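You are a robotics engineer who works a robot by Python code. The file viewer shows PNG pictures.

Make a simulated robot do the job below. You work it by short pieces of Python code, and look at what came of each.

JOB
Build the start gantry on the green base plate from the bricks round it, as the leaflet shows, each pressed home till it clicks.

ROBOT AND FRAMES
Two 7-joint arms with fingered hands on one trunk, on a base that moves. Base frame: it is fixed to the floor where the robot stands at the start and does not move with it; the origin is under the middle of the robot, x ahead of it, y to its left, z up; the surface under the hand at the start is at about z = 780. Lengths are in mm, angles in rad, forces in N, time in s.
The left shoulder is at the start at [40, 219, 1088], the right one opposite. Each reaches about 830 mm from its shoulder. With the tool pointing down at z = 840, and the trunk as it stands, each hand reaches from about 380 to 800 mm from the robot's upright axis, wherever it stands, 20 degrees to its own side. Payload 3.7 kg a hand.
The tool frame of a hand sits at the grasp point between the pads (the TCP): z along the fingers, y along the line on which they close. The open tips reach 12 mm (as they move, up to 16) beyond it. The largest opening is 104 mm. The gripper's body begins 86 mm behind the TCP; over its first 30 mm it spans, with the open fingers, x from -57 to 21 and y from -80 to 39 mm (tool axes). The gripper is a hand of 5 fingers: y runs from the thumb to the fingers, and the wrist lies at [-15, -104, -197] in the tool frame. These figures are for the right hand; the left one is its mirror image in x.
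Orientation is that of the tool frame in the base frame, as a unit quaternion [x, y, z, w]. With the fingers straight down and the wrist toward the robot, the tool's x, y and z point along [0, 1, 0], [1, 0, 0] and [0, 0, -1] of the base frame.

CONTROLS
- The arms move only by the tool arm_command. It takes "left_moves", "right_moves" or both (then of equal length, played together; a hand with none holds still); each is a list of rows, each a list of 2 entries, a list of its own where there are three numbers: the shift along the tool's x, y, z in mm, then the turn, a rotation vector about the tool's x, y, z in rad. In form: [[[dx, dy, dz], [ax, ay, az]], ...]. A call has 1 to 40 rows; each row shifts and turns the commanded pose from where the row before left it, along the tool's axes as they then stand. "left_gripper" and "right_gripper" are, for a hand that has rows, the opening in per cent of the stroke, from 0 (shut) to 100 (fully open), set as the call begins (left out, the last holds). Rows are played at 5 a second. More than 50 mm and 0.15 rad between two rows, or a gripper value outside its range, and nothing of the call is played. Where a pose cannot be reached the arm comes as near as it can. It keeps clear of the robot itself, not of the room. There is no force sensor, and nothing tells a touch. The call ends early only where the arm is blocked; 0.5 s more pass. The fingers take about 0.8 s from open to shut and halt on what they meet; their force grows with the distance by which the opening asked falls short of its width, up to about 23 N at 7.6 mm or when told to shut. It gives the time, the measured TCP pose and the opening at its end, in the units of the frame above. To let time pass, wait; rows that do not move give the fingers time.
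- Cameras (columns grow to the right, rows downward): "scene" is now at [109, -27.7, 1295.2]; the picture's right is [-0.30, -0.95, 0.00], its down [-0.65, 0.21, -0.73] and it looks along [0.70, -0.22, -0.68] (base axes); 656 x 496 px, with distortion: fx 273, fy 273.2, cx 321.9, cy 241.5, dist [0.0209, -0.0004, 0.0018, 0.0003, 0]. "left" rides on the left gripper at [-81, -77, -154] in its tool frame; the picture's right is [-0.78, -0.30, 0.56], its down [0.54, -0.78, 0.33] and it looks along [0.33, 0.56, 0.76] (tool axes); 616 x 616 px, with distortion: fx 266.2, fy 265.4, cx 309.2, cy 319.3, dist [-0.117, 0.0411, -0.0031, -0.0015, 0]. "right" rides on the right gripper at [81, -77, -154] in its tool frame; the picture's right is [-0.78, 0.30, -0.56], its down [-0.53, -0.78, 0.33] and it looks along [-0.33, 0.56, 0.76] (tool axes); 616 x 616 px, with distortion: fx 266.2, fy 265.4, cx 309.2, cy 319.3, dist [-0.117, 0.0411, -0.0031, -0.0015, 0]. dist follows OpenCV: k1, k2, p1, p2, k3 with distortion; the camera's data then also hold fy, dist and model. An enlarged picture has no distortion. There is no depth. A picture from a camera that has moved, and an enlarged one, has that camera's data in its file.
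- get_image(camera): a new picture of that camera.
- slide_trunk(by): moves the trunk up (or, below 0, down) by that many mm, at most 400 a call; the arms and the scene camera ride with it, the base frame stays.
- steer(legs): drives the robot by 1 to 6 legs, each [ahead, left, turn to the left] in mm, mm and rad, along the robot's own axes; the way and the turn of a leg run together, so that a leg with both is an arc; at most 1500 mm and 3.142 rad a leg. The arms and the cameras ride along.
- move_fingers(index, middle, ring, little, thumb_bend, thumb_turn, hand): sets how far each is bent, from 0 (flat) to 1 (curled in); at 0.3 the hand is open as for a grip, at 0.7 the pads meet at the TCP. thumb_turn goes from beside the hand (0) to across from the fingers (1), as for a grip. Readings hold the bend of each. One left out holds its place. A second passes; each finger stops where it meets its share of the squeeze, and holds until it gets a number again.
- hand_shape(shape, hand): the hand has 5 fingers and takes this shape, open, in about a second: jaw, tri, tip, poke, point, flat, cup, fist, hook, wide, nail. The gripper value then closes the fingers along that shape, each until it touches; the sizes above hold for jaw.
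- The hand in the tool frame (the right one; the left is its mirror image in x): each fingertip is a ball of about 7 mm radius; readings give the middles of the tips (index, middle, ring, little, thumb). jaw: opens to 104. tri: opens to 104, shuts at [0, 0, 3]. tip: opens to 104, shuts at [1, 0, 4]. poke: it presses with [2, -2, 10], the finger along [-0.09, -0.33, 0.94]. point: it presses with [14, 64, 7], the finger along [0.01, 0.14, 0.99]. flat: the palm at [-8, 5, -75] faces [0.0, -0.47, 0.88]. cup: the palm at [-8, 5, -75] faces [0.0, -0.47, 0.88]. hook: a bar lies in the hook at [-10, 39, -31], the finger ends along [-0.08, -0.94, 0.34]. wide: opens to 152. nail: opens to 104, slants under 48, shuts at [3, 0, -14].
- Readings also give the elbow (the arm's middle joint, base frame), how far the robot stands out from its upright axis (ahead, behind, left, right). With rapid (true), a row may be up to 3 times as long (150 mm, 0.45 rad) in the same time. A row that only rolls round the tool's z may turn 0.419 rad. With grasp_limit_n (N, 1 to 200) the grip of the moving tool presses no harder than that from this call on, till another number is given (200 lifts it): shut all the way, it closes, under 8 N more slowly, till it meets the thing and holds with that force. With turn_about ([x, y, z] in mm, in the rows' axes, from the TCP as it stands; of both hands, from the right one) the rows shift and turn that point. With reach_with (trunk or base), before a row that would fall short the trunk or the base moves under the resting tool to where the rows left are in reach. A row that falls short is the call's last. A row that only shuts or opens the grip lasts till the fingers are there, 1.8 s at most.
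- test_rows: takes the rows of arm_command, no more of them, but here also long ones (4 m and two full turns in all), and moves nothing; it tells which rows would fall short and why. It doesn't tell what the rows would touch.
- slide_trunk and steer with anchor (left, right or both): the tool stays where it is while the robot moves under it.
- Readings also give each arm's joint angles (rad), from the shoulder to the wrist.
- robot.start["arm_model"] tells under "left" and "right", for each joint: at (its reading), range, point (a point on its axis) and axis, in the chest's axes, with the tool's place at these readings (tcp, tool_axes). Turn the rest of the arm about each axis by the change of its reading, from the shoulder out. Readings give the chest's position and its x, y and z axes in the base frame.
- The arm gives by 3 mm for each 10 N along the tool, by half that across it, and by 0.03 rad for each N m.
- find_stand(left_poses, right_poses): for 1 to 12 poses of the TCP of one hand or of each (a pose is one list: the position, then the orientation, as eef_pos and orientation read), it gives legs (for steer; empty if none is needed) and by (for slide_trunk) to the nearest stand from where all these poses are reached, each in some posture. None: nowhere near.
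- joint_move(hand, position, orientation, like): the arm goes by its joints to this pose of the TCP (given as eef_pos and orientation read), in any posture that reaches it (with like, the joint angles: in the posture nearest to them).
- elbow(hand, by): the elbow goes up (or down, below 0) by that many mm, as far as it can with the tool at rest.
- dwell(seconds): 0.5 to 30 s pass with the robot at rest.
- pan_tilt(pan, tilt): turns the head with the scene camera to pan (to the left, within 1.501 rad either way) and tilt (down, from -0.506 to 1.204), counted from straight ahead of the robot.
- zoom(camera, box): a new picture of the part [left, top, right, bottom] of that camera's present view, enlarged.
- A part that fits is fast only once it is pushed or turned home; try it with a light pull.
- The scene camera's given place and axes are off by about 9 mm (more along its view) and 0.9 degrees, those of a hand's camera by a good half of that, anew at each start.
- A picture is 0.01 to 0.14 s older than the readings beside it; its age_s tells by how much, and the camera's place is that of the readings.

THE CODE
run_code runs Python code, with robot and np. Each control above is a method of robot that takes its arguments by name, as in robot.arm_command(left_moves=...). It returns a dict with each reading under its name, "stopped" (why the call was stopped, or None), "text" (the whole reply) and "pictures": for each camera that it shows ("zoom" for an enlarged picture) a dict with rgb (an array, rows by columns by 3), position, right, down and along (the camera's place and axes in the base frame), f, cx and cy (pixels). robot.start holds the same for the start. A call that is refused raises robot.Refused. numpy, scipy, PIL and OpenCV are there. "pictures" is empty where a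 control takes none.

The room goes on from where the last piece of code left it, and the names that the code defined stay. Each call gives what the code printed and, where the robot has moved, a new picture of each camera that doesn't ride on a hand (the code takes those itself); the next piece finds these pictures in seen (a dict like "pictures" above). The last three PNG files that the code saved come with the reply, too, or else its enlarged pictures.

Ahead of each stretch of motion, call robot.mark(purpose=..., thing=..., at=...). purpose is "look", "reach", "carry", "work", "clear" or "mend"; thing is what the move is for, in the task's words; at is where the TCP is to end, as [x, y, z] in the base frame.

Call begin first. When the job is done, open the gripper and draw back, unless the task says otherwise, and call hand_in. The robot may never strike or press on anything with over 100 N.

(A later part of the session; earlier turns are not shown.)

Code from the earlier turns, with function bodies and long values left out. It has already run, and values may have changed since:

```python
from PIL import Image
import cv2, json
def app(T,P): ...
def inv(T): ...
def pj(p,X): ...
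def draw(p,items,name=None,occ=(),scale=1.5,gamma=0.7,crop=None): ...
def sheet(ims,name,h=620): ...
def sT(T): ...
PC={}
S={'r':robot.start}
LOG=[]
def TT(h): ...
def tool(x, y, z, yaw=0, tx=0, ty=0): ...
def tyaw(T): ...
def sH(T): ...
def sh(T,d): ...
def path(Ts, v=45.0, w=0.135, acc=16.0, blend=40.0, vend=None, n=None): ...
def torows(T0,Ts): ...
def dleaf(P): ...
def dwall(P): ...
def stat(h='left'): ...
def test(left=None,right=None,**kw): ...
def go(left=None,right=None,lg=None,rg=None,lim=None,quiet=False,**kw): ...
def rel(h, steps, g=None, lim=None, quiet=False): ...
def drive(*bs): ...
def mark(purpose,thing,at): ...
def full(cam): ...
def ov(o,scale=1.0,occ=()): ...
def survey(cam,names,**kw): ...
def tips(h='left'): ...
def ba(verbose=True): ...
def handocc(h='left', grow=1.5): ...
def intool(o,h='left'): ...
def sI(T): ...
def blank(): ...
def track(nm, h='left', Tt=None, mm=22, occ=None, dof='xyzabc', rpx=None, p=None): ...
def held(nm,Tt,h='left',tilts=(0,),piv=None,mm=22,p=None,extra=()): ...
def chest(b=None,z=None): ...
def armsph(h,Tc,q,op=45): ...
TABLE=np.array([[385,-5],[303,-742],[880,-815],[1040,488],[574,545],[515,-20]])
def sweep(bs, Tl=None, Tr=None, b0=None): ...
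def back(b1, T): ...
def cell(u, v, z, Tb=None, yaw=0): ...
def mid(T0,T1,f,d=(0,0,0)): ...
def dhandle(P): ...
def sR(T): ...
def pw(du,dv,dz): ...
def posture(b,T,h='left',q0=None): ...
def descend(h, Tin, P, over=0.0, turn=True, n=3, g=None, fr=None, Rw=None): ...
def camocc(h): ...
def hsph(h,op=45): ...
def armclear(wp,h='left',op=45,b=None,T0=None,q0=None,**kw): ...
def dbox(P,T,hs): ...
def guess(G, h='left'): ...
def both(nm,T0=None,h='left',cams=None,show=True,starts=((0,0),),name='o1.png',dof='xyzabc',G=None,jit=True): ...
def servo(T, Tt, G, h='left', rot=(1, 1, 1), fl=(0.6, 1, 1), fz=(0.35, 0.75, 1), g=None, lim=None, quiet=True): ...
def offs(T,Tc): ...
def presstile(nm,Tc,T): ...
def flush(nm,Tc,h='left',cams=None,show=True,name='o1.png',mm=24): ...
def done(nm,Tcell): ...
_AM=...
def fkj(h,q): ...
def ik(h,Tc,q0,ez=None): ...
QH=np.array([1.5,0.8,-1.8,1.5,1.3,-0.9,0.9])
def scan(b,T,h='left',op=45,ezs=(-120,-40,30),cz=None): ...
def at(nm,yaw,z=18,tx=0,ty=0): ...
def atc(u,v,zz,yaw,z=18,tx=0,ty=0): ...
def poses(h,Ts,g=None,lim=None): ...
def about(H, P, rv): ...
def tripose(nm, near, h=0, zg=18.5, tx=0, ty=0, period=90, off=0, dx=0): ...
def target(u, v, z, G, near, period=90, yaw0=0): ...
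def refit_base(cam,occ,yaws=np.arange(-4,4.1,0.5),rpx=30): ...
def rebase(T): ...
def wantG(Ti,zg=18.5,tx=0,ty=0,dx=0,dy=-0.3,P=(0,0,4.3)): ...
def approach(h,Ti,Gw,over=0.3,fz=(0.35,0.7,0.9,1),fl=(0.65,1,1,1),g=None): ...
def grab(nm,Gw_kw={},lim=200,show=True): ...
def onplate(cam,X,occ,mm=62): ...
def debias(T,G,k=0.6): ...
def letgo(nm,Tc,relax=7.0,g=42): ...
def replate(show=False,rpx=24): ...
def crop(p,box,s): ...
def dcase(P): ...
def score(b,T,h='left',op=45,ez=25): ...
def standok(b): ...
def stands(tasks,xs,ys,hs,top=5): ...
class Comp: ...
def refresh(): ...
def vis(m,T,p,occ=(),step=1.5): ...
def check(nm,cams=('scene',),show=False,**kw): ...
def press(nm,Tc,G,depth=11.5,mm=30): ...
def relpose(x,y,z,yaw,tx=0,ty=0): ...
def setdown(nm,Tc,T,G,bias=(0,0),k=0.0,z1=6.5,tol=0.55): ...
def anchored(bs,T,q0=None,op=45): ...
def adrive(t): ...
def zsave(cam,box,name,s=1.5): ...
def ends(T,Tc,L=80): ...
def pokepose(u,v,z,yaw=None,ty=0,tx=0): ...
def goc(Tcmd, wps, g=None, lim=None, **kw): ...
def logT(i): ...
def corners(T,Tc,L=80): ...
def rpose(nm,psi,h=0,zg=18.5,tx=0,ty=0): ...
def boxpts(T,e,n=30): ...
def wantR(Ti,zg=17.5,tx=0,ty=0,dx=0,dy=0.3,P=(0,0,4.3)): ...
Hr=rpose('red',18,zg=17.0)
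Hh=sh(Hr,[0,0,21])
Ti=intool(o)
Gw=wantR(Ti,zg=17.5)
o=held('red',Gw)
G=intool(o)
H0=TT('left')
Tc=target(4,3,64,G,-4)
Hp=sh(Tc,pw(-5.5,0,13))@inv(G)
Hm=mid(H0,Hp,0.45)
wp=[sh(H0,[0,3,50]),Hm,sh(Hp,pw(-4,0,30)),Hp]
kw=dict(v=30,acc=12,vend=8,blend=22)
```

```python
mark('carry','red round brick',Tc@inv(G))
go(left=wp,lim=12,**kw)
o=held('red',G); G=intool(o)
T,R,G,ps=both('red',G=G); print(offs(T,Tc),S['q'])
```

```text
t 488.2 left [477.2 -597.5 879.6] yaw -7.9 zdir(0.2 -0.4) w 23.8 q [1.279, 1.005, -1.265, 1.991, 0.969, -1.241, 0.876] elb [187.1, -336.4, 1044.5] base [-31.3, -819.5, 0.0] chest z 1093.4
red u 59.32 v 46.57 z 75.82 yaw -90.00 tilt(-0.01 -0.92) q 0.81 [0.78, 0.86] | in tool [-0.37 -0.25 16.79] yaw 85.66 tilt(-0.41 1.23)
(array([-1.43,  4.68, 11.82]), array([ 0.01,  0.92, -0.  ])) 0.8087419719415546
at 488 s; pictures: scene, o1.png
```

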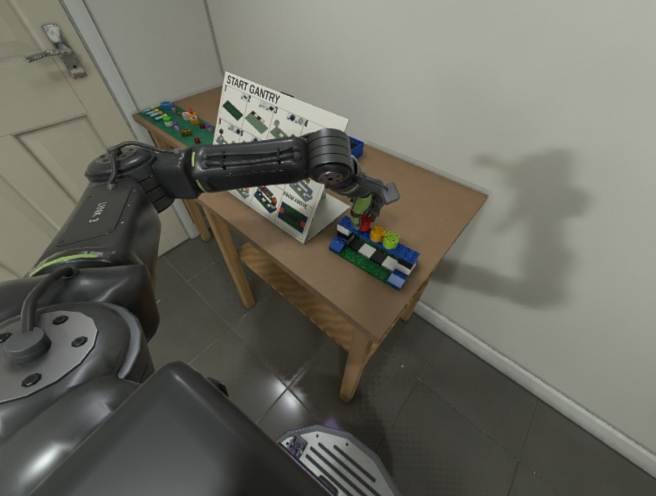

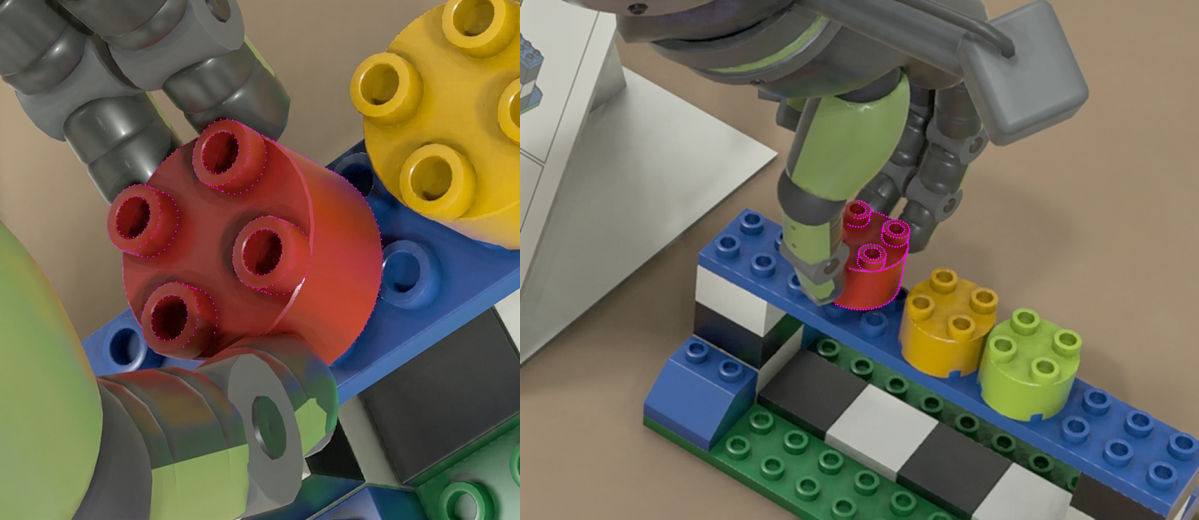

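```python
T,G,ok=setdown('red',Tc,T,G,bias=(-0.9,0),z1=7.0); print(ok)
if ok and np.abs(offs(T,Tc)[1]).max()<2.5: d,a=press('red',Tc,G,depth=12)
```

```text
red u 63.14 v 48.77 z 72.01 yaw -89.96 tilt(0.11 0.34) q 0.79 [0.79, 0.86] | in tool [-0.38 -0.25 16.76] yaw 85.63 tilt(-0.44 1.24)
   off [0.77 0.86 8.01] [-0.11 -0.34  0.04]
red u 64.23 v 47.88 z 67.53 yaw -90.08 tilt(-0.54 -0.04) q 0.81 [0.8, 0.86] | in tool [-0.26 -0.39 16.49] yaw 85.71 tilt(-0.65 1.35)
   off [-0.12 -0.23  3.53] [ 0.54  0.04 -0.08] plate [474.53 -634.95 780.77] yaw 86.69 tilt(0.00 0.00)
True
t 491.4 left [477.7 -601.9 866.7] yaw -7.7 zdir(1.7 -0.4) w 22.2 q [1.241, 0.997, -1.276, 2.0, 0.899, -1.211, 0.909] elb [188.3, -343.7, 1039.0] base [-31.3, -819.5, 0.0] chest z 1092.6
red u 64.00 v 48.00 z 64.03 yaw -90.00 tilt(-0.56 0.61) q 0.79 [0.8, 0.86] | in tool [-0.49 -0.46 15.49] yaw 85.78 tilt(-0.83 1.20)
   red: height 0.03 tilt 0.56 -0.61 | height only -0.33 (q 0.68)
   went down 4.4 [-10.3  18.2   4.2   8.8  18.3   3.6  -0.3 -20.1   3.4]
at 491 s; pictures: scene, o1.png
```

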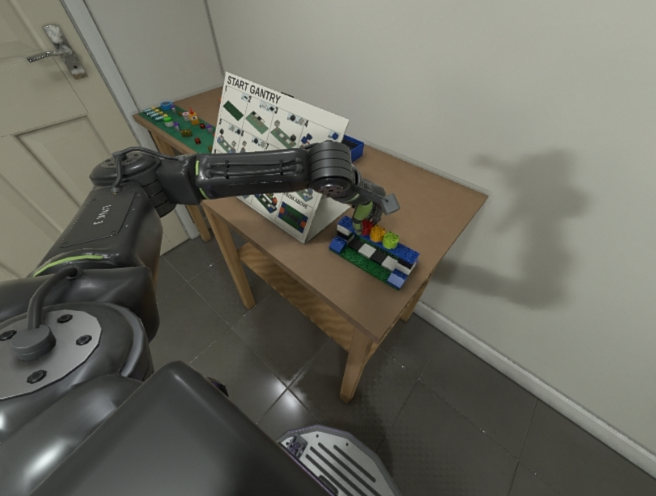

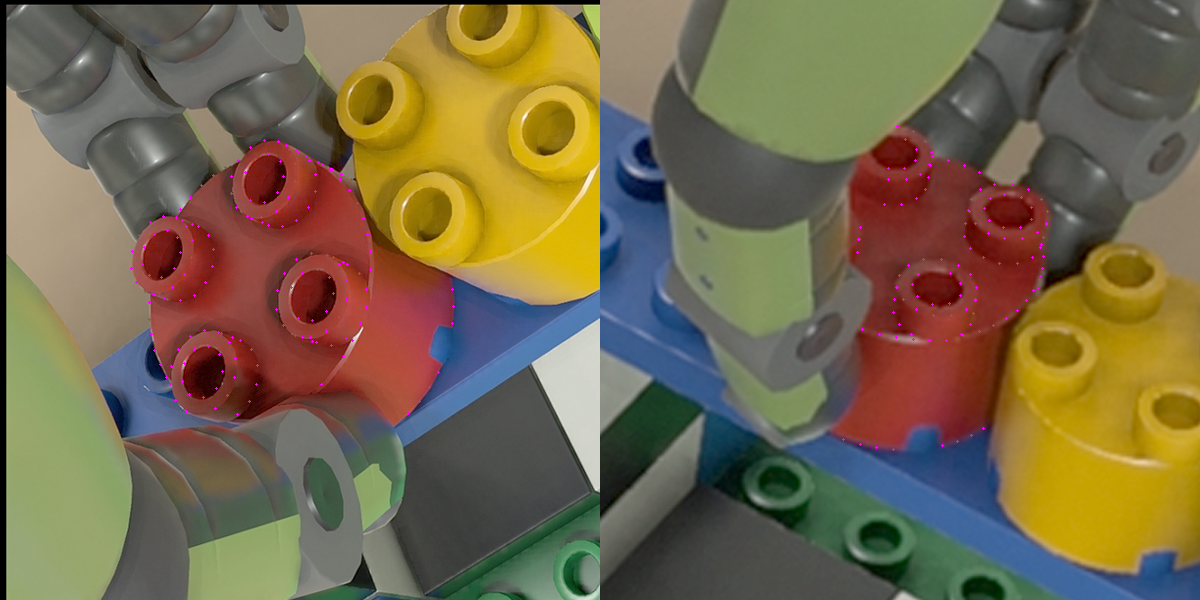

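```python
print(sT(PC['orangeA'][1]),sT(PC['orangeB'][1]))
def detail(b,T,ez,op=45,cz=None,q7=None):
    C=chest(b,cz); Tc_=inv(C)@T; rg=_AM['left']['range']; q0=QH.copy(); q0[6]=q7 if q7 is not None else 0.9+np.radians(tyaw(Tc_))*1.1
    q,e=ik('left',Tc_,q0,ez); s=armsph('left',Tc_,q,op); W=app(C,s[:,:3]); n=len(hsph('left')); mg=np.minimum(q-rg[:,0],rg[:,1]-q); mg[3]=min(rg[3,1]-q[3],q[3]-0.3)
    cl=np.minimum.reduce([dleaf(W),dwall(W),dhandle(W),dcase(W)])-s[:,3]
    return q,e,mg.min(),cl[:n].min(),cl[n:].min()
out=[]
for tx in (6,):
    H=tripose('orangeA',155,zg=17,tx=tx,period=360,off=-90,dx=-3); print(sH(H))
    for x in (170,210,250):
        for y in (90,150,210,270):
            for hd in (-60,-45,-30,-15):
                b=(x,y,hd); s0=standok(b)
                if s0<25 or -cv2.pointPolygonTest(TABLE.astype(np.float32),(float(x),float(y)),True)<215: continue
                for ez in (0,70):
                    q,e,m,ch,ca=detail(b,H,ez,q7=2.6)
                    out.append((round(min(m*200,ca)-5*e),b,ez,round(s0),round(e),round(m,2),round(ch),round(ca),np.round(q,2)))
out.sort(key=lambda o:-o[0])
for o in out[:8]: print(o)
```

```text
[882.59 323.80 780.39] yaw -114.25 tilt(0.00 -0.00) [982.24 378.68 780.39] yaw -14.02 tilt(0.00 -0.00)
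[883.4 326.7 797.4] yaw 155.7 zdir(5.5 -2.5)
(10, (170, 150, -45), 70, 51, 0, np.float64(0.05), 18, 26, array([ 1.56,  0.89, -2.52,  0.36,  2.33, -1.79,  2.84]))
(4, (170, 150, -60), 0, 51, 0, np.float64(0.02), 18, 26, array([ 1.81,  1.44, -2.36,  0.74,  1.93, -1.77,  2.98]))
(4, (170, 150, -45), 0, 51, 0, np.float64(0.02), 18, 26, array([ 1.56,  0.89, -2.54,  0.36,  2.35, -1.79,  2.83]))
(2, (170, 150, -60), 70, 51, 0, np.float64(0.01), 18, 26, array([-1.11,  2.03, -0.39,  0.74,  2.85, -1.52,  2.72]))
(-9, (170, 210, -45), 0, 27, 0, np.float64(-0.04), 18, 26, array([ 1.51,  0.75, -2.54,  0.26,  2.42, -1.84,  2.89]))
(-9, (170, 210, -45), 70, 27, 0, np.float64(-0.04), 18, 26, array([ 1.51,  0.76, -2.52,  0.26,  2.41, -1.84,  2.89]))
(-66, (210, 210, -30), 0, 56, 5, np.float64(-0.22), 18, 30, array([ 1.45,  0.37, -2.55,  0.08,  2.46, -1.91,  2.9 ]))
(-66, (210, 210, -30), 70, 56, 5, np.float64(-0.22), 18, 30, array([ 1.45,  0.37, -2.55,  0.08,  2.46, -1.91,  2.9 ]))
at 491 s; pictures: none, as the robot has not moved
```

```python
for spot in ((365,-640),(375,-600)):
  for p2 in (50,35):
    A=tool(*spot,798,p2,0,-10); B=tool(*spot,797,p2-172)
    wp=[sh(TT('left'),[0,0,50]),sh(A,[0,0,100]),A,sh(A,[0,0,45]),tool(*spot,850,p2-86),sh(B,[0,0,45]),B]
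    print(spot,p2); q=armclear(wp[:3]); q=armclear(wp[3:],T0=A,q0=q)
    r=robot.test_rows(left_moves=torows(TT('left'),wp)); print('   ',r['text'][:300].split('left fingertips')[0])
```

```text
(365, -640) 50
{'hand leaf': (52, 0, 18)} ik err 0.0 end elbow [ 241.29 -397.43 1021.08] q [ 1.28  0.76 -1.68  2.3   0.66 -1.88  2.44]
{'hand leaf': (49, 26, 2), 'arm leaf': (57, 26, 6)} ik err 0.0 end elbow [ 222.09 -367.68 1064.35] q [ 1.45  0.88 -1.72  1.67  2.13 -1.23 -1.52]
    every row is in reach

(365, -640) 35
{'hand leaf': (52, 0, 18)} ik err 0.0 end elbow [ 199.55 -371.01  985.86] q [ 1.05  0.87 -1.44  2.36  0.49 -1.77  2.04]
{'hand leaf': (51, 26, 2), 'arm leaf': (59, 26, 6)} ik err 0.0 end elbow [ 233.04 -386.5  1026.68] q [ 1.27  0.8  -1.46  1.59  2.01 -1.51 -1.65]
    every row is in reach

(375, -600) 50
{'hand leaf': (52, 0, 18)} ik err 0.0 end elbow [ 196.23 -364.67  994.05] q [ 1.07  0.9  -1.43  2.3   0.56 -1.85  2.22]
{'hand leaf': (23, 26, 2), 'arm leaf': (31, 26, 6)} ik err 0.0 end elbow [ 202.1  -356.34 1033.31] q [ 1.26  0.94 -1.45  1.6   2.03 -1.41 -1.56]
    every row is in reach

(375, -600) 35
{'hand leaf': (52, 0, 18)} ik err 0.0 end elbow [ 167.65 -341.96 1000.7 ] q [ 1.03  1.01 -1.4   2.34  0.5  -1.64  1.96]
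{'hand leaf': (17, 26, 2), 'arm leaf': (25, 26, 6)} ik err 0.0 end elbow [ 220.65 -374.85 1024.4 ] q [ 1.24  0.85 -1.4   1.53  2.   -1.59 -1.75]
    every row is in reach
at 491 s; pictures: scene
```

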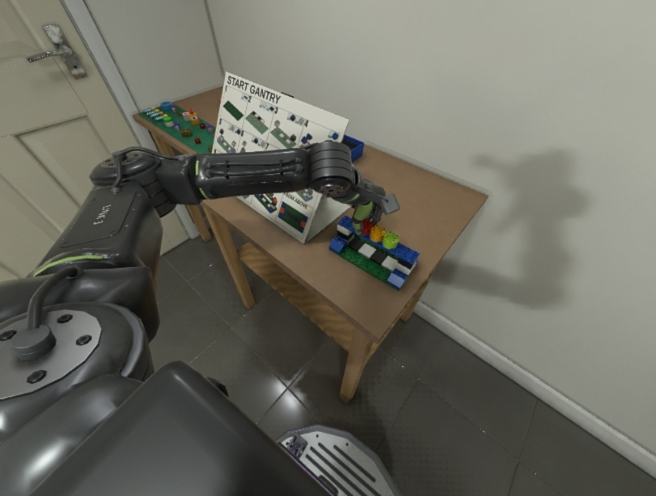

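```python
Ho=tripose('orangeA',-24,zg=16.5,period=360,off=90,dx=3); print(sH(Ho)); print(sI(inv(Ho)@PC['orangeA'][1]))
for b in [(118,-5,-31),(125,20,-33),(130,40,-35),(110,0,-36)]:
    print(b,round(standok(b))); scan(b,Ho)
for i,r in enumerate(LOG):
    if r.get('left_shape')=='tri' and r['left_gripper_width']<32 and r['left_eef_pos'][2]<803 and r['left_eef_pos'][0]>600: print(i,r['t'],r['left_eef_pos'],r['left_gripper_width'],r['left_fingertips'][0],r['left_fingertips'][1],r['left_fingertips'][4])
```

```text
[883.8 326.5 796.9] yaw -24.3 zdir(0.0 0.0)
in tool [-3.00 0.00 16.50] yaw 180.00 tilt(0.00 0.00)
(118, -5, -31) 45
   rel 486 679 yaw 7 reach 583 hand 98(2) | ez -120 e0 j4:0.71 arm 106 | ez  -40 e0 j4:0.71 arm 74 | ez   12 e0 j3:0.02 arm 106
(125, 20, -33) 41
   rel 469 670 yaw 9 reach 564 hand 98(2) | ez -120 e0 j4:0.89 arm 69 | ez  -40 e0 j4:0.89 arm 40 | ez   18 e0 j3:0.01 arm 83
(130, 40, -35) 40
   rel 453 667 yaw 11 reach 549 hand 98(2) | ez -120 e0 j6:0.94 arm 45 | ez  -40 e0 j4:1.01 arm 19 | ez   17 e0 j3:0.01 arm 61
(110, 0, -36) 53
   rel 434 719 yaw 12 reach 581 hand 98(2) | ez -120 e0 j4:0.73 arm 106 | ez  -40 e0 j4:0.73 arm 75 | ez    9 e0 j3:0.02 arm 106
6 10.5 [899.3, 20.0, 793.7] 21.6 [-8.7, 16.1, 4.0] [10.0, 15.8, 4.1] [-0.1, -23.1, 3.3]
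72 150.2 [789.3, -753.0, 797.9] 24.4 [-8.8, 18.0, 5.3] [9.3, 19.9, 4.4] [1.2, -22.3, 2.9]
82 165.8 [663.9, -702.7, 798.5] 25.0 [-8.6, 20.1, 4.0] [8.4, 20.1, 3.6] [-0.4, -20.3, 2.9]
105 201.2 [786.6, -659.3, 797.5] 26.7 [-9.1, 17.9, 4.3] [8.8, 18.0, 3.7] [-0.4, -23.1, 2.4]
119 221.8 [737.7, -470.9, 798.0] 29.2 [-9.4, 20.6, 3.3] [9.7, 21.2, 4.6] [0.0, -21.3, 2.6]
130 247.3 [894.4, 392.5, 799.9] 27.1 [-8.2, 19.1, 4.2] [9.0, 19.0, 3.8] [0.2, -22.8, 3.5]
132 250.0 [895.5, 393.0, 798.4] 27.8 [-7.6, 20.0, 3.2] [8.8, 20.2, 4.5] [0.0, -22.5, 2.9]
145 283.2 [827.9, -456.9, 797.7] 23.9 [-9.5, 17.2, 5.0] [8.4, 18.6, 3.3] [1.1, -23.0, 3.3]
156 309.2 [785.0, 331.9, 799.5] 28.5 [-9.3, 20.4, 3.7] [8.0, 19.9, 4.3] [0.5, -22.2, 2.7]
169 341.2 [818.5, 394.7, 799.0] 27.8 [-8.7, 20.1, 3.9] [8.5, 20.5, 3.8] [-0.1, -21.8, 2.1]
182 371.6 [886.6, -60.8, 798.0] 26.0 [-8.5, 18.9, 3.7] [9.0, 19.2, 4.7] [-0.2, -22.3, 2.5]
213 434.7 [667.7, -430.5, 798.3] 27.1 [-9.4, 20.5, 3.6] [8.5, 19.6, 4.3] [-0.1, -19.6, 1.8]
226 462.7 [821.5, 468.9, 798.7] 29.0 [-9.7, 18.5, 4.1] [9.2, 18.4, 3.8] [0.0, -25.1, 2.0]
at 491 s; pictures: none, as the robot has not moved
```

```python
letgo('red',Tc,relax=7.5,g=40)
SL=(122,10,-32); route=[(15,-350,-6),SL]; Ho=tripose('orangeA',-24,zg=15.5,period=360,off=90,dx=2.3)
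H0=TT('left'); Hc=relpose(420,520,1040,5); print(sH(Hc)); wp=[sh(H0,[0,0,50]),mid(H0,Hc,0.45,(-35,-25,50)),Hc]
q=armclear(wp); sweep(route,Tl=Hc); Hb=back(SL,Hc); print(sH(Hb)); armclear([sh(Ho,[-8,-5,90]),sh(Ho,[0,0,22]),Ho],b=SL,T0=Hb,q0=q)
mark('clear','red round brick',Hc); go(left=wp,lg=45)
for nm in ('yellow','green','p12'): check(nm)
d,a=check('red',show=True,mm=60); replate()
```

```text
[388.7 -299.5 1040.0] yaw 5.0 zdir(0.0 0.0)
{'hand leaf': (43, 2, 20)} ik err 0.0 end elbow [  22.21 -283.22 1103.73] q [ 1.49  1.58 -1.02  1.68  1.51 -1.41  0.18]
{'left leaf': (115, (-10, -545)), 'left wall': (72, (121, 9)), 'left handle': (31, (121, 9)), 'right leaf': (217, (62, -118)), 'legs': (33, (121, 9))}
[753.7 228.4 1040.0] yaw -27.0 zdir(0.0 0.0)
{'hand wall': (99, 7, 2), 'arm wall': (71, 0, 13), 'arm handle': (29, 1, 13)} ik err 0.0 end elbow [ 507.27  383.79 1053.79] q [ 1.09  1.32 -1.28  0.85  1.9  -0.77 -0.5 ]
t 496.7 left [388.3 -299.5 1038.2] yaw 5.1 zdir(-0.1 0.1) w 45.7 q [1.408, 1.59, -0.937, 1.702, 1.508, -1.405, 0.197] elb [20.6, -281.0, 1105.2] base [-31.3, -819.5, 0.0] chest z 1092.4
yellow u 96.00 v 48.00 z 64.22 yaw -90.00 tilt(-0.02 0.39) q 0.90 [0.87] | 
   yellow: height 0.22 tilt 0.02 -0.39 | height only 0.09 (q 0.89)
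green u 128.00 v 48.00 z 64.34 yaw -179.98 tilt(-0.51 0.56) q 0.93 [0.87] | 
   green: height 0.34 tilt 0.56 0.51 | height only 0.08 (q 0.89)
p12 u 96.00 v 48.00 z 57.70 yaw -0.00 tilt(0.04 0.20) q 0.86 [0.86] | 
   p12: height 0.10 tilt -0.20 0.04 | height only 0.07 (q 0.86)
red u 64.00 v 48.00 z 64.11 yaw -90.01 tilt(-0.11 0.55) q 0.89 [0.87] | 
   red: height 0.11 tilt 0.11 -0.55 | height only -0.08 (q 0.86)
plate [475.03 -635.17 780.37] yaw 86.62 tilt(0.00 0.00) 0.87 was [474.84 -635.62 780.37] yaw 86.32 tilt(0.00 0.00)
at 497 s; pictures: scene, o1.png
```

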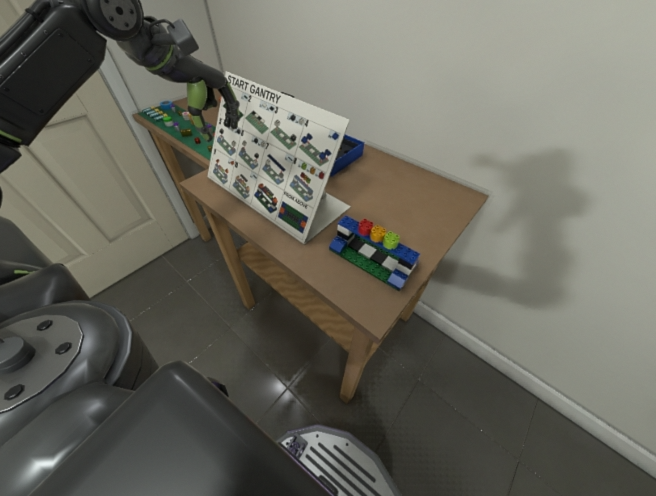

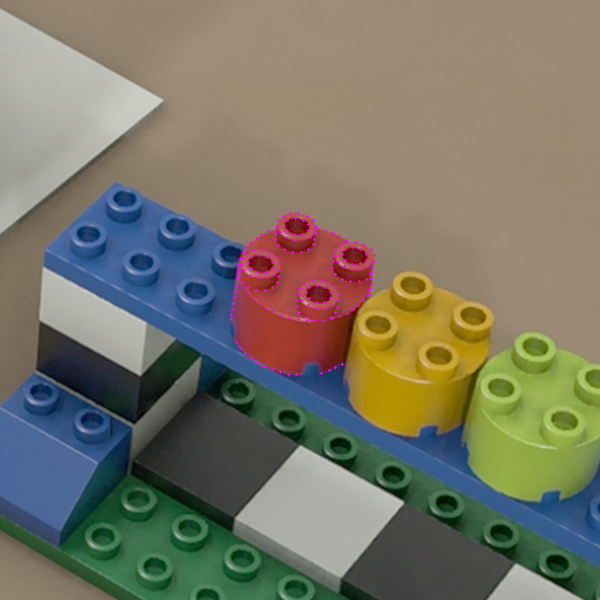

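```python
SL=(120,0,-32); route=[(15,-350,-6),SL]
mark('reach','orange slope',Ho)
sweep(route); drive(*route); stat()
ims=survey('scene',['orangeA','orangeB'],occ=[handocc(),camocc('left')])+survey('left',['orangeA','orangeB'],occ=[handocc()]); ba(False); refresh()
Ho=tripose('orangeA',-24,zg=15.5,period=360,off=90,dx=2.3); wp=[sh(Ho,[-8,-5,90]),sh(Ho,[0,0,23])]; armclear(wp+[Ho]); test(left=wp+[Ho]); sheet(ims,'o2.png',240)
```

```text
{'left leaf': (114, (-10, -545)), 'left wall': (82, (119, 0)), 'left handle': (38, (119, 0)), 'right leaf': (220, (62, -125)), 'legs': (33, (119, 0))}
base [125.7, 4.7, -0.554] t 501.9 out [484.0, 384.0, 588.0, 590.0]
t 501.9 left [750.1 220.8 1040.5] yaw -26.8 zdir(0.1 0.1) w 45.7 q [1.41, 1.587, -0.935, 1.702, 1.504, -1.408, 0.199] elb [450.7, 431.2, 1105.0] base [125.7, 4.7, -0.554] chest z 1092.4
orangeA scene [886.13 324.20 777.97] yaw -115.08 tilt(-0.10 1.04) 0.92
orangeB scene [990.09 381.74 775.40] yaw -14.17 tilt(-0.20 -0.45) 0.95
orangeA left [883.41 324.75 779.33] yaw -114.54 tilt(-0.16 0.66) 0.94
orangeB left [967.49 361.29 797.28] yaw -12.83 tilt(-2.47 -1.42) 0.13
{'hand wall': (99, 7, 2), 'arm wall': (73, 1, 13), 'arm handle': (31, 1, 13)} ik err 0.0 end elbow [ 506.54  382.76 1049.93] q [ 1.03  1.32 -1.19  0.86  1.87 -0.78 -0.5 ]
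left 9 rows leaflet 285 (row 0, part 0) wall 99
every row is in reach
left fingertips at the last pose, as now bent (base frame): [[909.0, 306.0, 791.0], [916.0, 323.0, 791.0], [888.0, 353.0, 850.0], [892.0, 364.0, 856.0], [856.0, 340.0, 792.0]]
at 502 s; pictures: scene, o2.png
```

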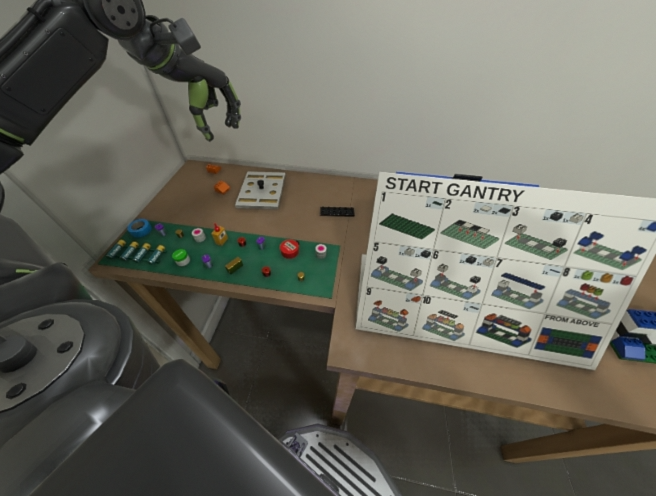

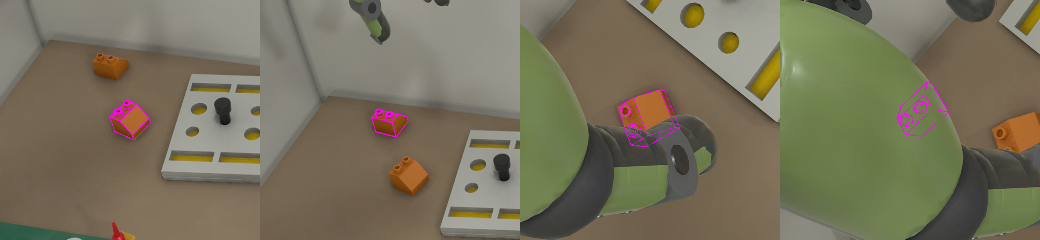

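```python
go(left=wp,lg=45,vend=10,blend=50)
o=track('orangeA'); Ti=intool(o); print(sI(Ti),o['q'],sT(o['T']),tips()[[0,1,4]].ravel()); sheet([ov(o,1.0)],'o1.png',450)
p=full('left'); im=draw(p,[],scale=1.4)
ys=np.linspace(100,500,41)
for X in (np.c_[995+0.125*ys,ys,np.full(41,780.4)],):
    for u in (pj(p,X)+.5)*1.4-.5:
        if 0<=u[0]<900 and 0<=u[1]<900: cv2.circle(im,(int(u[0]),int(u[1])),1,(0,255,255),-1)
Image.fromarray(im).save('o2.png')
```

```text
t 505.0 left [884.5 326.7 818.4] yaw -24.2 zdir(-0.1 0.2) w 45.7 q [1.031, 1.328, -1.098, 0.864, 1.791, -0.857, -0.48] elb [502.6, 384.7, 1055.2] base [125.7, 4.7, -0.554] chest z 1093.9
in tool [-4.10 0.10 37.92] yaw 179.79 tilt(0.23 0.04) 0.7418300653594772 [883.34 323.73 780.94] yaw -114.19 tilt(0.30 -0.03) [ -8.6  31.1   3.9   8.7  30.    5.2   0.3 -30.5   2.8]
at 505 s; pictures: scene, o1.png, o2.png
```

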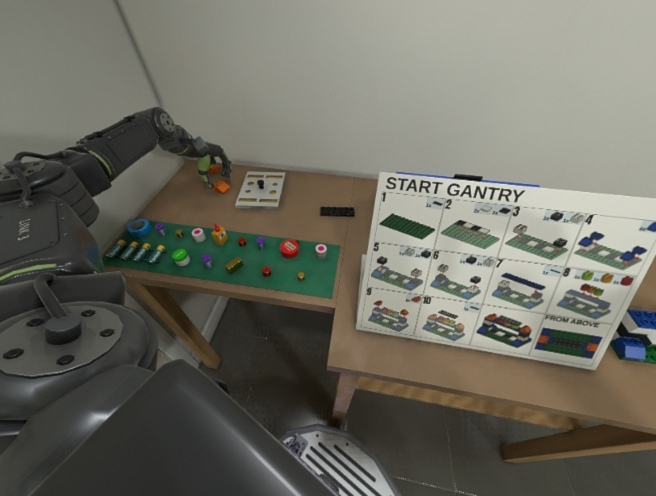

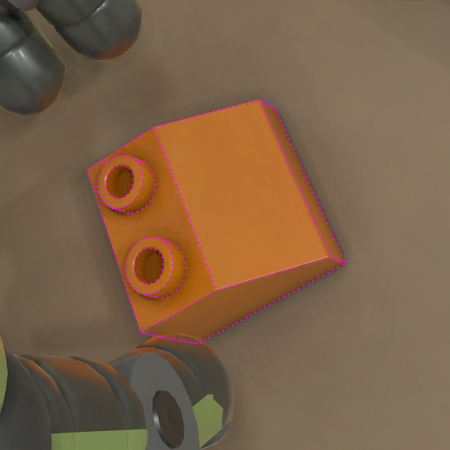

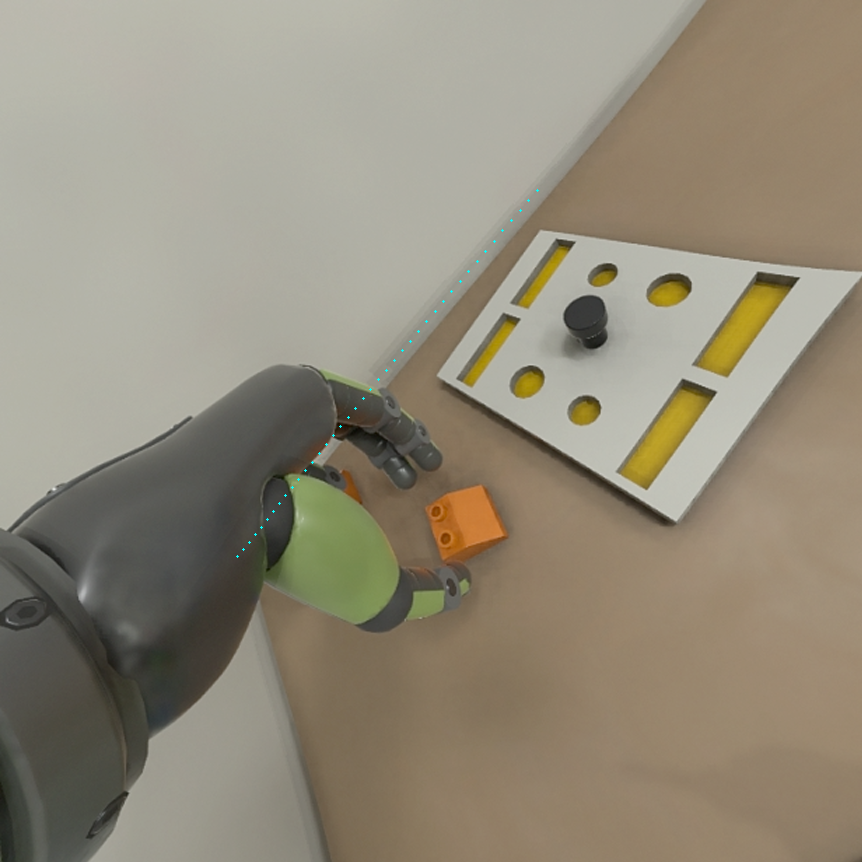

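```python
G=grab('orangeA',dict(zg=15.5,dx=2.3),lim=12); t=tips(); print('tips in part',app(inv(G),t[[0,1,4]]))
H0=TT('left'); Tc=cell(11,3,64,yaw=180); Hp=sh(Tc,pw(0,0,12))@inv(G); print(sH(Hp))
S3=(-10,-820,0); route=[(15,-350,-8),S3]
Hc=relpose(460,220,1105,-3); wp=[sh(H0,[-3,-3,70]),mid(H0,Hc,0.45,(10,10,90)),Hc]; q=armclear(wp,op=30); sweep(route,Tl=Hc)
Hb=back(S3,Hc); print(sH(Hb)); armclear([sh(Hp,[0,0,60]),Hp],b=S3,T0=Hb,q0=q)
```

```text
hover in tool [-4.10 0.11 37.95] yaw 179.78 tilt(0.37 0.04) 0.76
t 507.4 left [883.4 325.9 795.7] yaw -24.0 zdir(-0.4 -0.5) w 28.1 q [0.977, 1.304, -1.093, 0.834, 1.834, -0.813, -0.508] elb [505.5, 376.9, 1045.8] base [125.7, 4.7, -0.554] chest z 1093.9
held  in tool [-1.11 -1.40 14.34] yaw 178.65 tilt(0.70 0.52) 0.73 [ -9.   19.6   4.1   8.6  18.9   3.4  -2.5 -21.9   2.2]
tips in part [[  8.5   20.71  10.33]
 [ -9.1   20.42  11.24]
 [  1.05 -20.64  11.93]]
[471.6 -714.2 877.2] yaw -4.7 zdir(0.6 0.7)
{'hand leaf': (59, 14, 23), 'hand wall': (98, 0, 2), 'arm wall': (91, 4, 13), 'arm handle': (36, 4, 13), 'hand case': (107, 14, 23)} ik err 0.0 end elbow [ 578.11  256.67 1128.08] q [ 1.67  0.88 -0.95  1.93  1.33 -1.83  0.88]
{'left leaf': (50, (66, -122)), 'left wall': (247, (125, 4)), 'left handle': (217, (125, 4)), 'right leaf': (223, (90, -64)), 'legs': (28, (125, 4)), 'table': (259, (125, 4))}
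[450.0 -600.0 1105.0] yaw -3.0 zdir(0.0 0.0)
{} ik err 0.0 end elbow [ 278.63 -417.57 1023.43] q [ 1.27  0.68 -1.29  2.05  0.78 -1.53  1.2 ]
at 507 s; pictures: scene, o1.png
```

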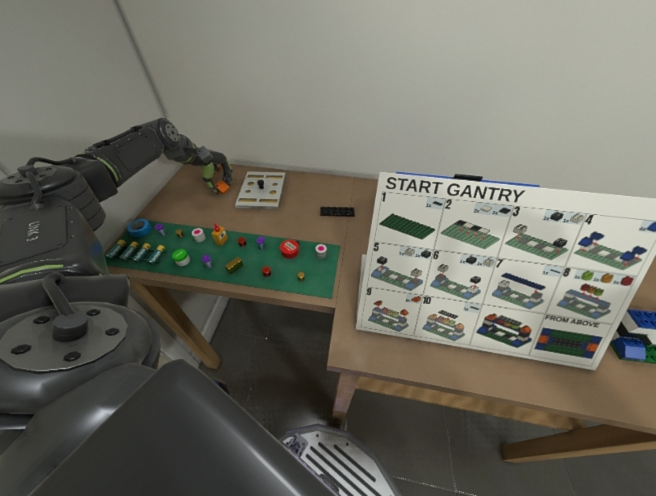

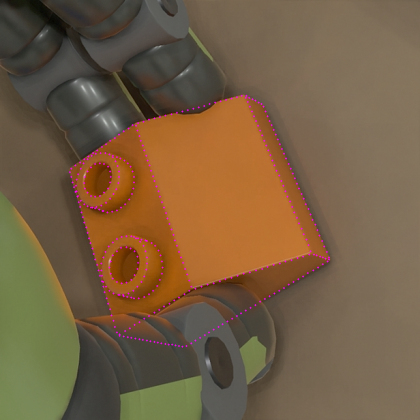

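```python
mark('carry','orange slope',Tc@inv(G))
rel('left',[[0,0,8],[-1,-1,14],[-1,-1,10]],lim=12)
o=held('orangeA',G); G=intool(o); print(sI(G),o['q']); t=tips(); print('tips in part',app(inv(G),t[[0,1,4]])); sheet([ov(o,1.0)],'o1.png',420)
```

```text
t 508.5 left [882.0 324.3 827.4] yaw -24.0 zdir(-0.4 -0.5) w 26.9 q [1.03, 1.346, -1.079, 0.901, 1.772, -0.873, -0.442] elb [500.7, 390.0, 1054.2] base [125.7, 4.7, -0.554] chest z 1093.9
in tool [-1.20 -1.11 14.58] yaw 178.77 tilt(0.39 0.41) 0.7994419282310106
tips in part [[  8.31  20.47  10.58]
 [ -8.3   19.91  11.68]
 [  0.93 -20.9   12.23]]
at 509 s; pictures: scene, o1.png
```

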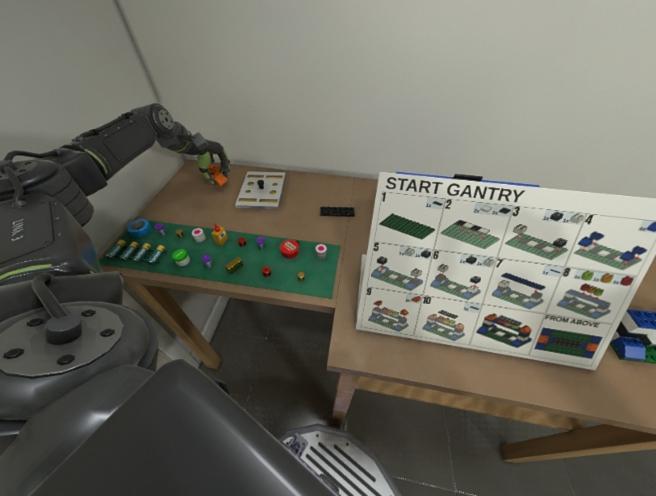

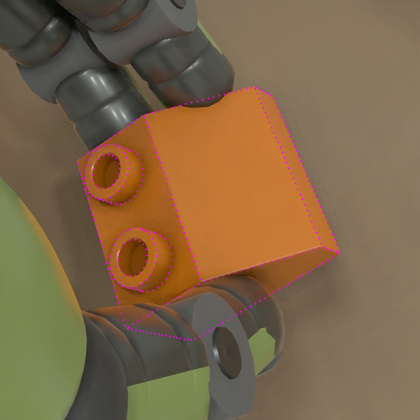

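```python
H0=TT('left'); wp=[sh(H0,[-8,-8,50]),mid(H0,Hc,0.45,(10,10,80)),Hc]; armclear(wp,op=30)
go(left=wp,lim=12,blend=50)
o=held('orangeA',G); G=intool(o); print(sI(G),o['q']); assert o['q']>0.55 and G[2,3]<17
drive(*route); replate()
o=held('orangeA',G); G=intool(o); print(sI(G),o['q']); assert o['q']>0.55
Tc=cell(11,3,64,yaw=180); Hp=sh(Tc,pw(0,1.5,12))@inv(G); wp=[sh(Hp,pw(2,0,70)),Hp]; armclear(wp)
go(left=wp,vend=8,blend=40)
T,R,G,ps=both('orangeA',G=G); print(offs(T,Tc),S['q'])
```

```text
{'hand leaf': (59, 14, 23), 'hand wall': (102, 0, 2), 'arm wall': (90, 4, 13), 'arm handle': (36, 3, 13), 'hand case': (107, 14, 23)} ik err 0.0 end elbow [ 578.57  255.6  1126.7 ] q [ 1.66  0.87 -0.94  1.93  1.33 -1.83  0.88]
t 512.6 left [631.6 -51.8 1103.2] yaw -34.8 zdir(-0.2 -0.2) w 26.3 q [1.7, 0.899, -0.997, 1.936, 1.347, -1.796, 0.881] elb [574.3, 262.2, 1132.3] base [125.7, 4.7, -0.554] chest z 1094.7
in tool [-1.67 -1.09 14.55] yaw 178.31 tilt(2.15 0.93) 0.76302367163329
base [-21.5, -823.7, -0.002] t 518.2 out [521.0, 383.0, 531.0, 590.0]
plate [474.93 -635.18 780.39] yaw 86.62 tilt(0.00 0.00) 0.87 was [475.03 -635.17 780.39] yaw 86.62 tilt(0.00 0.00)
in tool [-1.69 -1.03 14.74] yaw 179.39 tilt(1.90 0.90) 0.7793102123705462
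{} ik err 0.0 end elbow [ 271.48 -423.19 1033.72] q [ 1.31  0.67 -1.34  2.01  0.79 -1.51  1.2 ]
t 520.6 left [472.2 -712.9 878.6] yaw -3.7 zdir(1.0 1.7) w 25.6 q [1.326, 0.684, -1.325, 2.053, 0.805, -1.545, 1.213] elb [276.5, -422.0, 1032.9] base [-21.5, -823.8, -0.002] chest z 1086.2
orangeA u 177.79 v 47.51 z 76.18 yaw -176.64 tilt(0.09 0.83) q 0.72 [0.8, 0.83] | in tool [-2.40 -0.97 14.79] yaw 176.31 tilt(1.98 0.25)
(array([ 1.79, -0.49, 12.18]), array([ 0.83, -0.11,  3.36])) 0.7183141830561548
at 521 s; pictures: scene, o1.png
```

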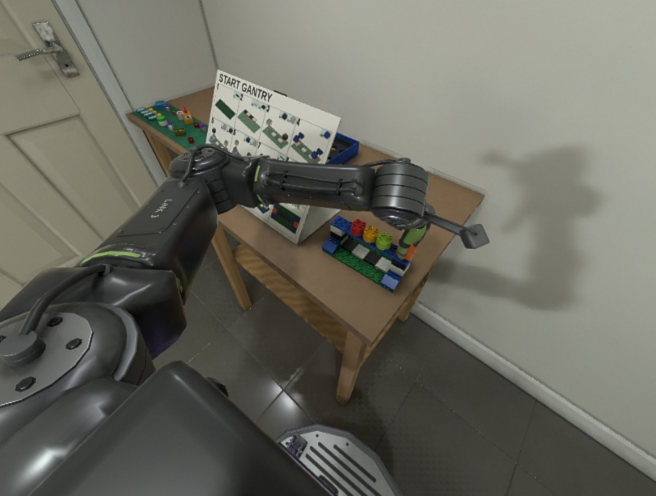

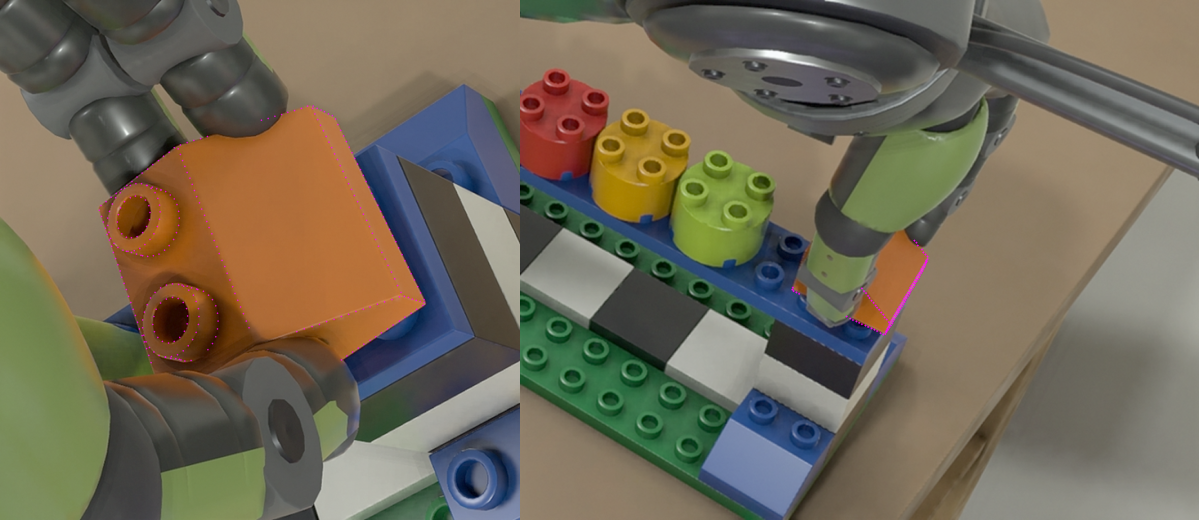

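```python
T,G,ok=setdown('orangeA',Tc,T,G); print(ok); t=tips(); print('tips in part',app(inv(G),t[[0,1,4]]))
```

```text
orangeA u 175.67 v 47.49 z 71.53 yaw 179.31 tilt(-0.53 0.02) q 0.79 [0.8, 0.83] | in tool [-1.89 -1.07 14.67] yaw 176.58 tilt(1.60 0.39)
   off [-0.33 -0.51  7.53] [ 0.02  0.53 -0.69]
orangeA u 175.65 v 47.77 z 67.95 yaw 178.13 tilt(0.62 -0.98) q 0.81 [0.8, 0.83] | in tool [-1.40 -1.32 14.22] yaw 178.26 tilt(2.51 0.90)
   off [-0.35 -0.23  3.95] [-0.97 -0.63 -1.88] plate [474.59 -635.19 780.97] yaw 86.62 tilt(0.00 0.00)
True
tips in part [[  9.92  19.78   9.54]
 [-10.78  20.47  12.05]
 [ -1.33 -20.53  10.84]]
at 523 s; pictures: scene, o1.png
```

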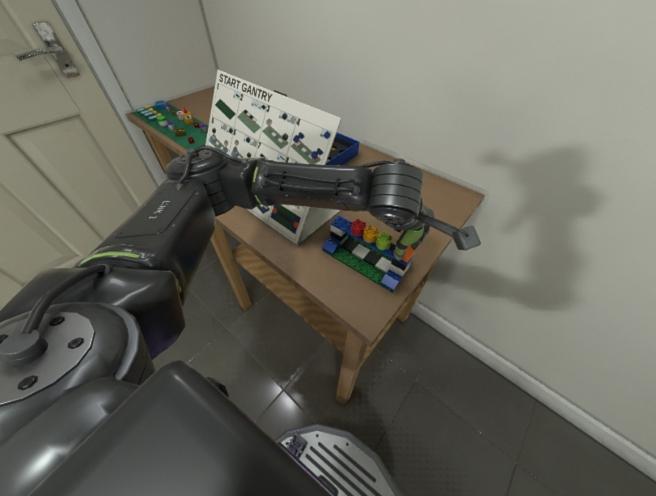

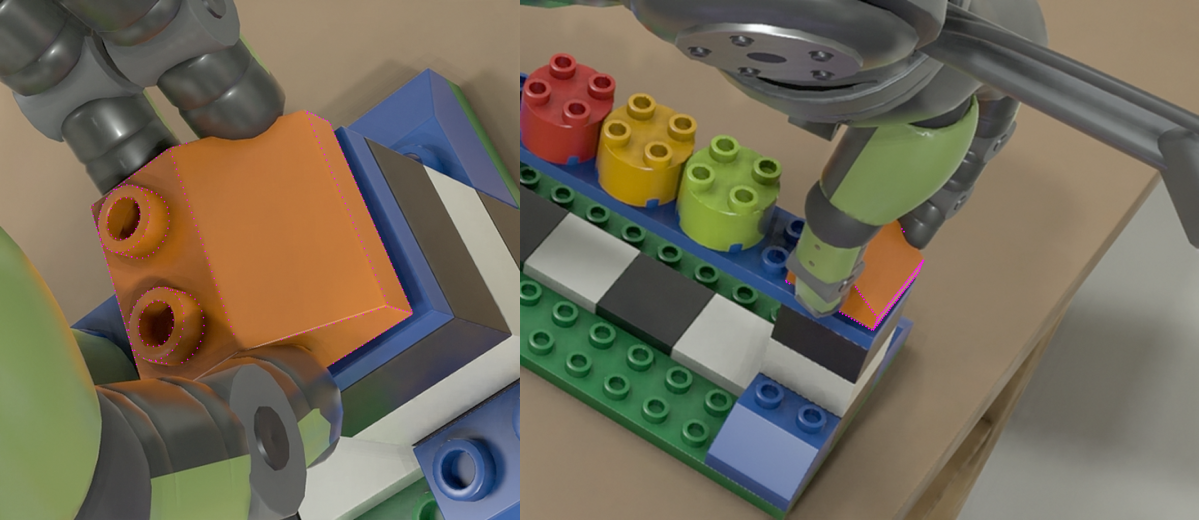

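```python
mark('work','orange slope',Tc@inv(G)); z0=TT('left')[2,3]
rel('left',[np.r_[pw(0.35,0.23,-0.3),0,0,np.radians(1.3)],[0,0,-1.5],[0,0,-2.6],[0,0,-2.7],[0,0,-2.7],[0,0,-2.7],[0,0,0]],lim=200)
d,a=flush('orangeA',Tc,mm=30); print('   went down %.1f'%(z0-TT('left')[2,3]),tips()[[0,1,4]].ravel())
```

```text
t 524.1 left [474.0 -713.0 863.8] yaw -5.6 zdir(0.6 1.4) w 24.4 q [1.292, 0.695, -1.328, 2.032, 0.792, -1.491, 1.171] elb [273.0, -419.0, 1019.5] base [-21.5, -823.7, -0.002] chest z 1086.8
orangeA u 176.00 v 48.00 z 63.80 yaw 180.00 tilt(0.13 0.15) q 0.77 [0.82, 0.83] | in tool [-1.34 -1.48 13.23] yaw 177.91 tilt(1.69 0.43)
   orangeA: height -0.20 tilt 0.15 -0.13 | height only -0.20 (q 0.75)
   went down 5.8 [ -8.5  18.9   2.7   8.5  17.5   3.3  -0.2 -21.7   3.1]
at 524 s; pictures: scene, o1.png
```

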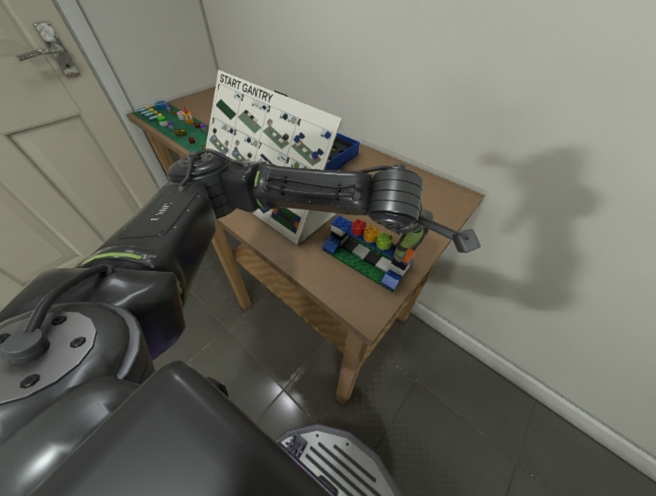

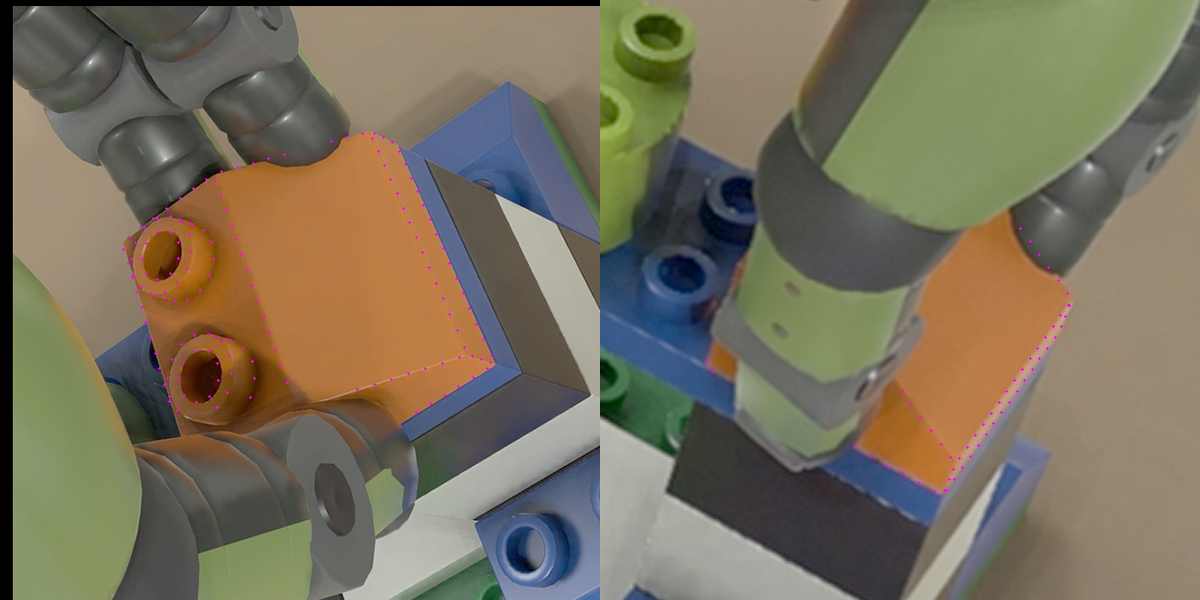

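```python
for ty in (-18,-22):
    Hb_=tripose('orangeB',76,zg=15.5,ty=ty,period=360,off=90,dx=3); print(sH(Hb_))
    for b in [(130,40,-33),(150,90,-35),(160,120,-37),(150,100,-42)]:
        print(b,round(standok(b)),end=''); scan(b,Hb_,ezs=(-100,-50,0))
```

```text
[978.1 379.8 795.7] yaw 75.9 zdir(17.2 -4.3)
(130, 40, -33) 40   rel 526 747 yaw 109 reach 611 hand 18(0) | ez  -49 e5 j4:0.05 arm 105 | ez  -40 e5 j3:0.20 arm 107 | ez  -63 e6 j4:0.05 arm 106
(150, 90, -35) 38   rel 512 712 yaw 111 reach 585 hand 18(0) | ez -100 e0 j6:0.68 arm 101 | ez  -50 e0 j4:0.69 arm 101 | ez    0 e0 j3:0.22 arm 101
(160, 120, -37) 42   rel 497 700 yaw 113 reach 568 hand 18(0) | ez -100 e0 j6:0.60 arm 81 | ez  -50 e0 j6:0.72 arm 78 | ez    0 e0 j3:0.38 arm 101
(150, 100, -42) 42   rel 428 762 yaw 118 reach 568 hand 18(0) | ez -100 e0 j6:0.64 arm 98 | ez  -50 e0 j6:0.76 arm 94 | ez    0 e0 j3:0.35 arm 101
[977.8 379.8 795.6] yaw 75.9 zdir(20.8 -5.2)
(130, 40, -33) 40   rel 526 747 yaw 109 reach 604 hand 31(0) | ez -100 e0 j4:0.40 arm 114 | ez  -50 e0 j4:0.40 arm 114 | ez  -22 e0 j3:0.04 arm 114
(150, 90, -35) 38   rel 512 712 yaw 111 reach 574 hand 31(0) | ez -100 e0 j6:0.72 arm 91 | ez  -50 e0 j4:0.80 arm 88 | ez   -0 e0 j3:0.30 arm 114
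(160, 120, -37) 42   rel 497 700 yaw 113 reach 557 hand 31(0) | ez -100 e0 j6:0.64 arm 66 | ez  -50 e0 j6:0.76 arm 65 | ez    0 e0 j3:0.39 arm 90
(150, 100, -42) 42   rel 428 762 yaw 118 reach 557 hand 31(0) | ez -100 e0 j6:0.68 arm 83 | ez  -50 e0 j6:0.80 arm 81 | ez   -0 e0 j3:0.36 arm 105
at 524 s; pictures: none, as the robot has not moved
```

```python
letgo('orangeA',Tc,relax=7,g=42)
SL=(152,100,-38); route=[(20,-320,-5),SL]; Ho=tripose('orangeB',76,zg=15.5,ty=-21,period=360,off=90,dx=3)
H0=TT('left'); Hc=relpose(450,400,1100,65,0,-8); print(sH(Hc)); wp=[sh(H0,[0,0,50]),mid(H0,Hc,0.45,(-15,-25,50)),Hc]
q=armclear(wp); sweep(route,Tl=Hc); Hb=back(SL,Hc); print(sH(Hb)); armclear([sh(Ho,[-45,-15,90]),sh(Ho,[-6,0,24]),Ho],b=SL,T0=Hb,q0=q); blank()
```

```text
[429.3 -424.7 1100.0] yaw 64.9 zdir(7.2 -3.4)
{'hand leaf': (83, 8, 23)} ik err 0.0 end elbow [ 147.28 -326.11 1168.29] q [ 2.13  1.13 -1.57  1.84  1.23 -2.    1.66]
{'left leaf': (120, (3, -466)), 'left wall': (101, (152, 100)), 'left handle': (125, (141, 84)), 'right leaf': (207, (29, -208)), 'legs': (30, (152, 100)), 'table': (256, (152, 100))}
[752.9 138.2 1100.0] yaw 27.0 zdir(3.6 -7.1)
{'hand wall': (28, 12, 0), 'arm wall': (45, 6, 13), 'arm handle': (48, 6, 13)} ik err 0.0 end elbow [ 605.14  382.4  1068.24] q [ 1.48  1.16 -1.9   0.9   1.02 -1.11  2.15]
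at 526 s; pictures: scene, n.png
```

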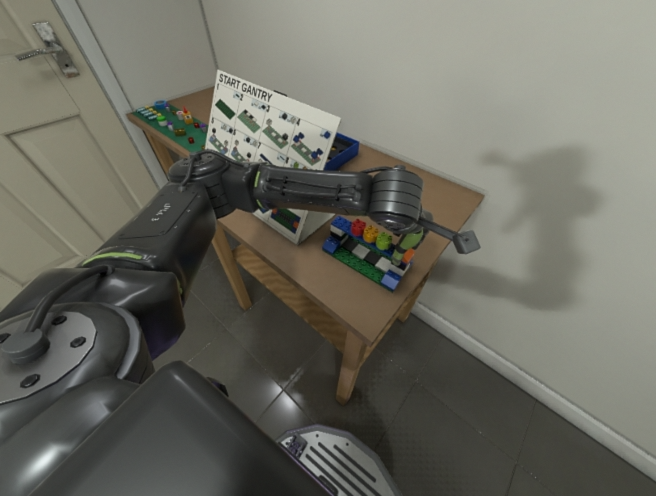

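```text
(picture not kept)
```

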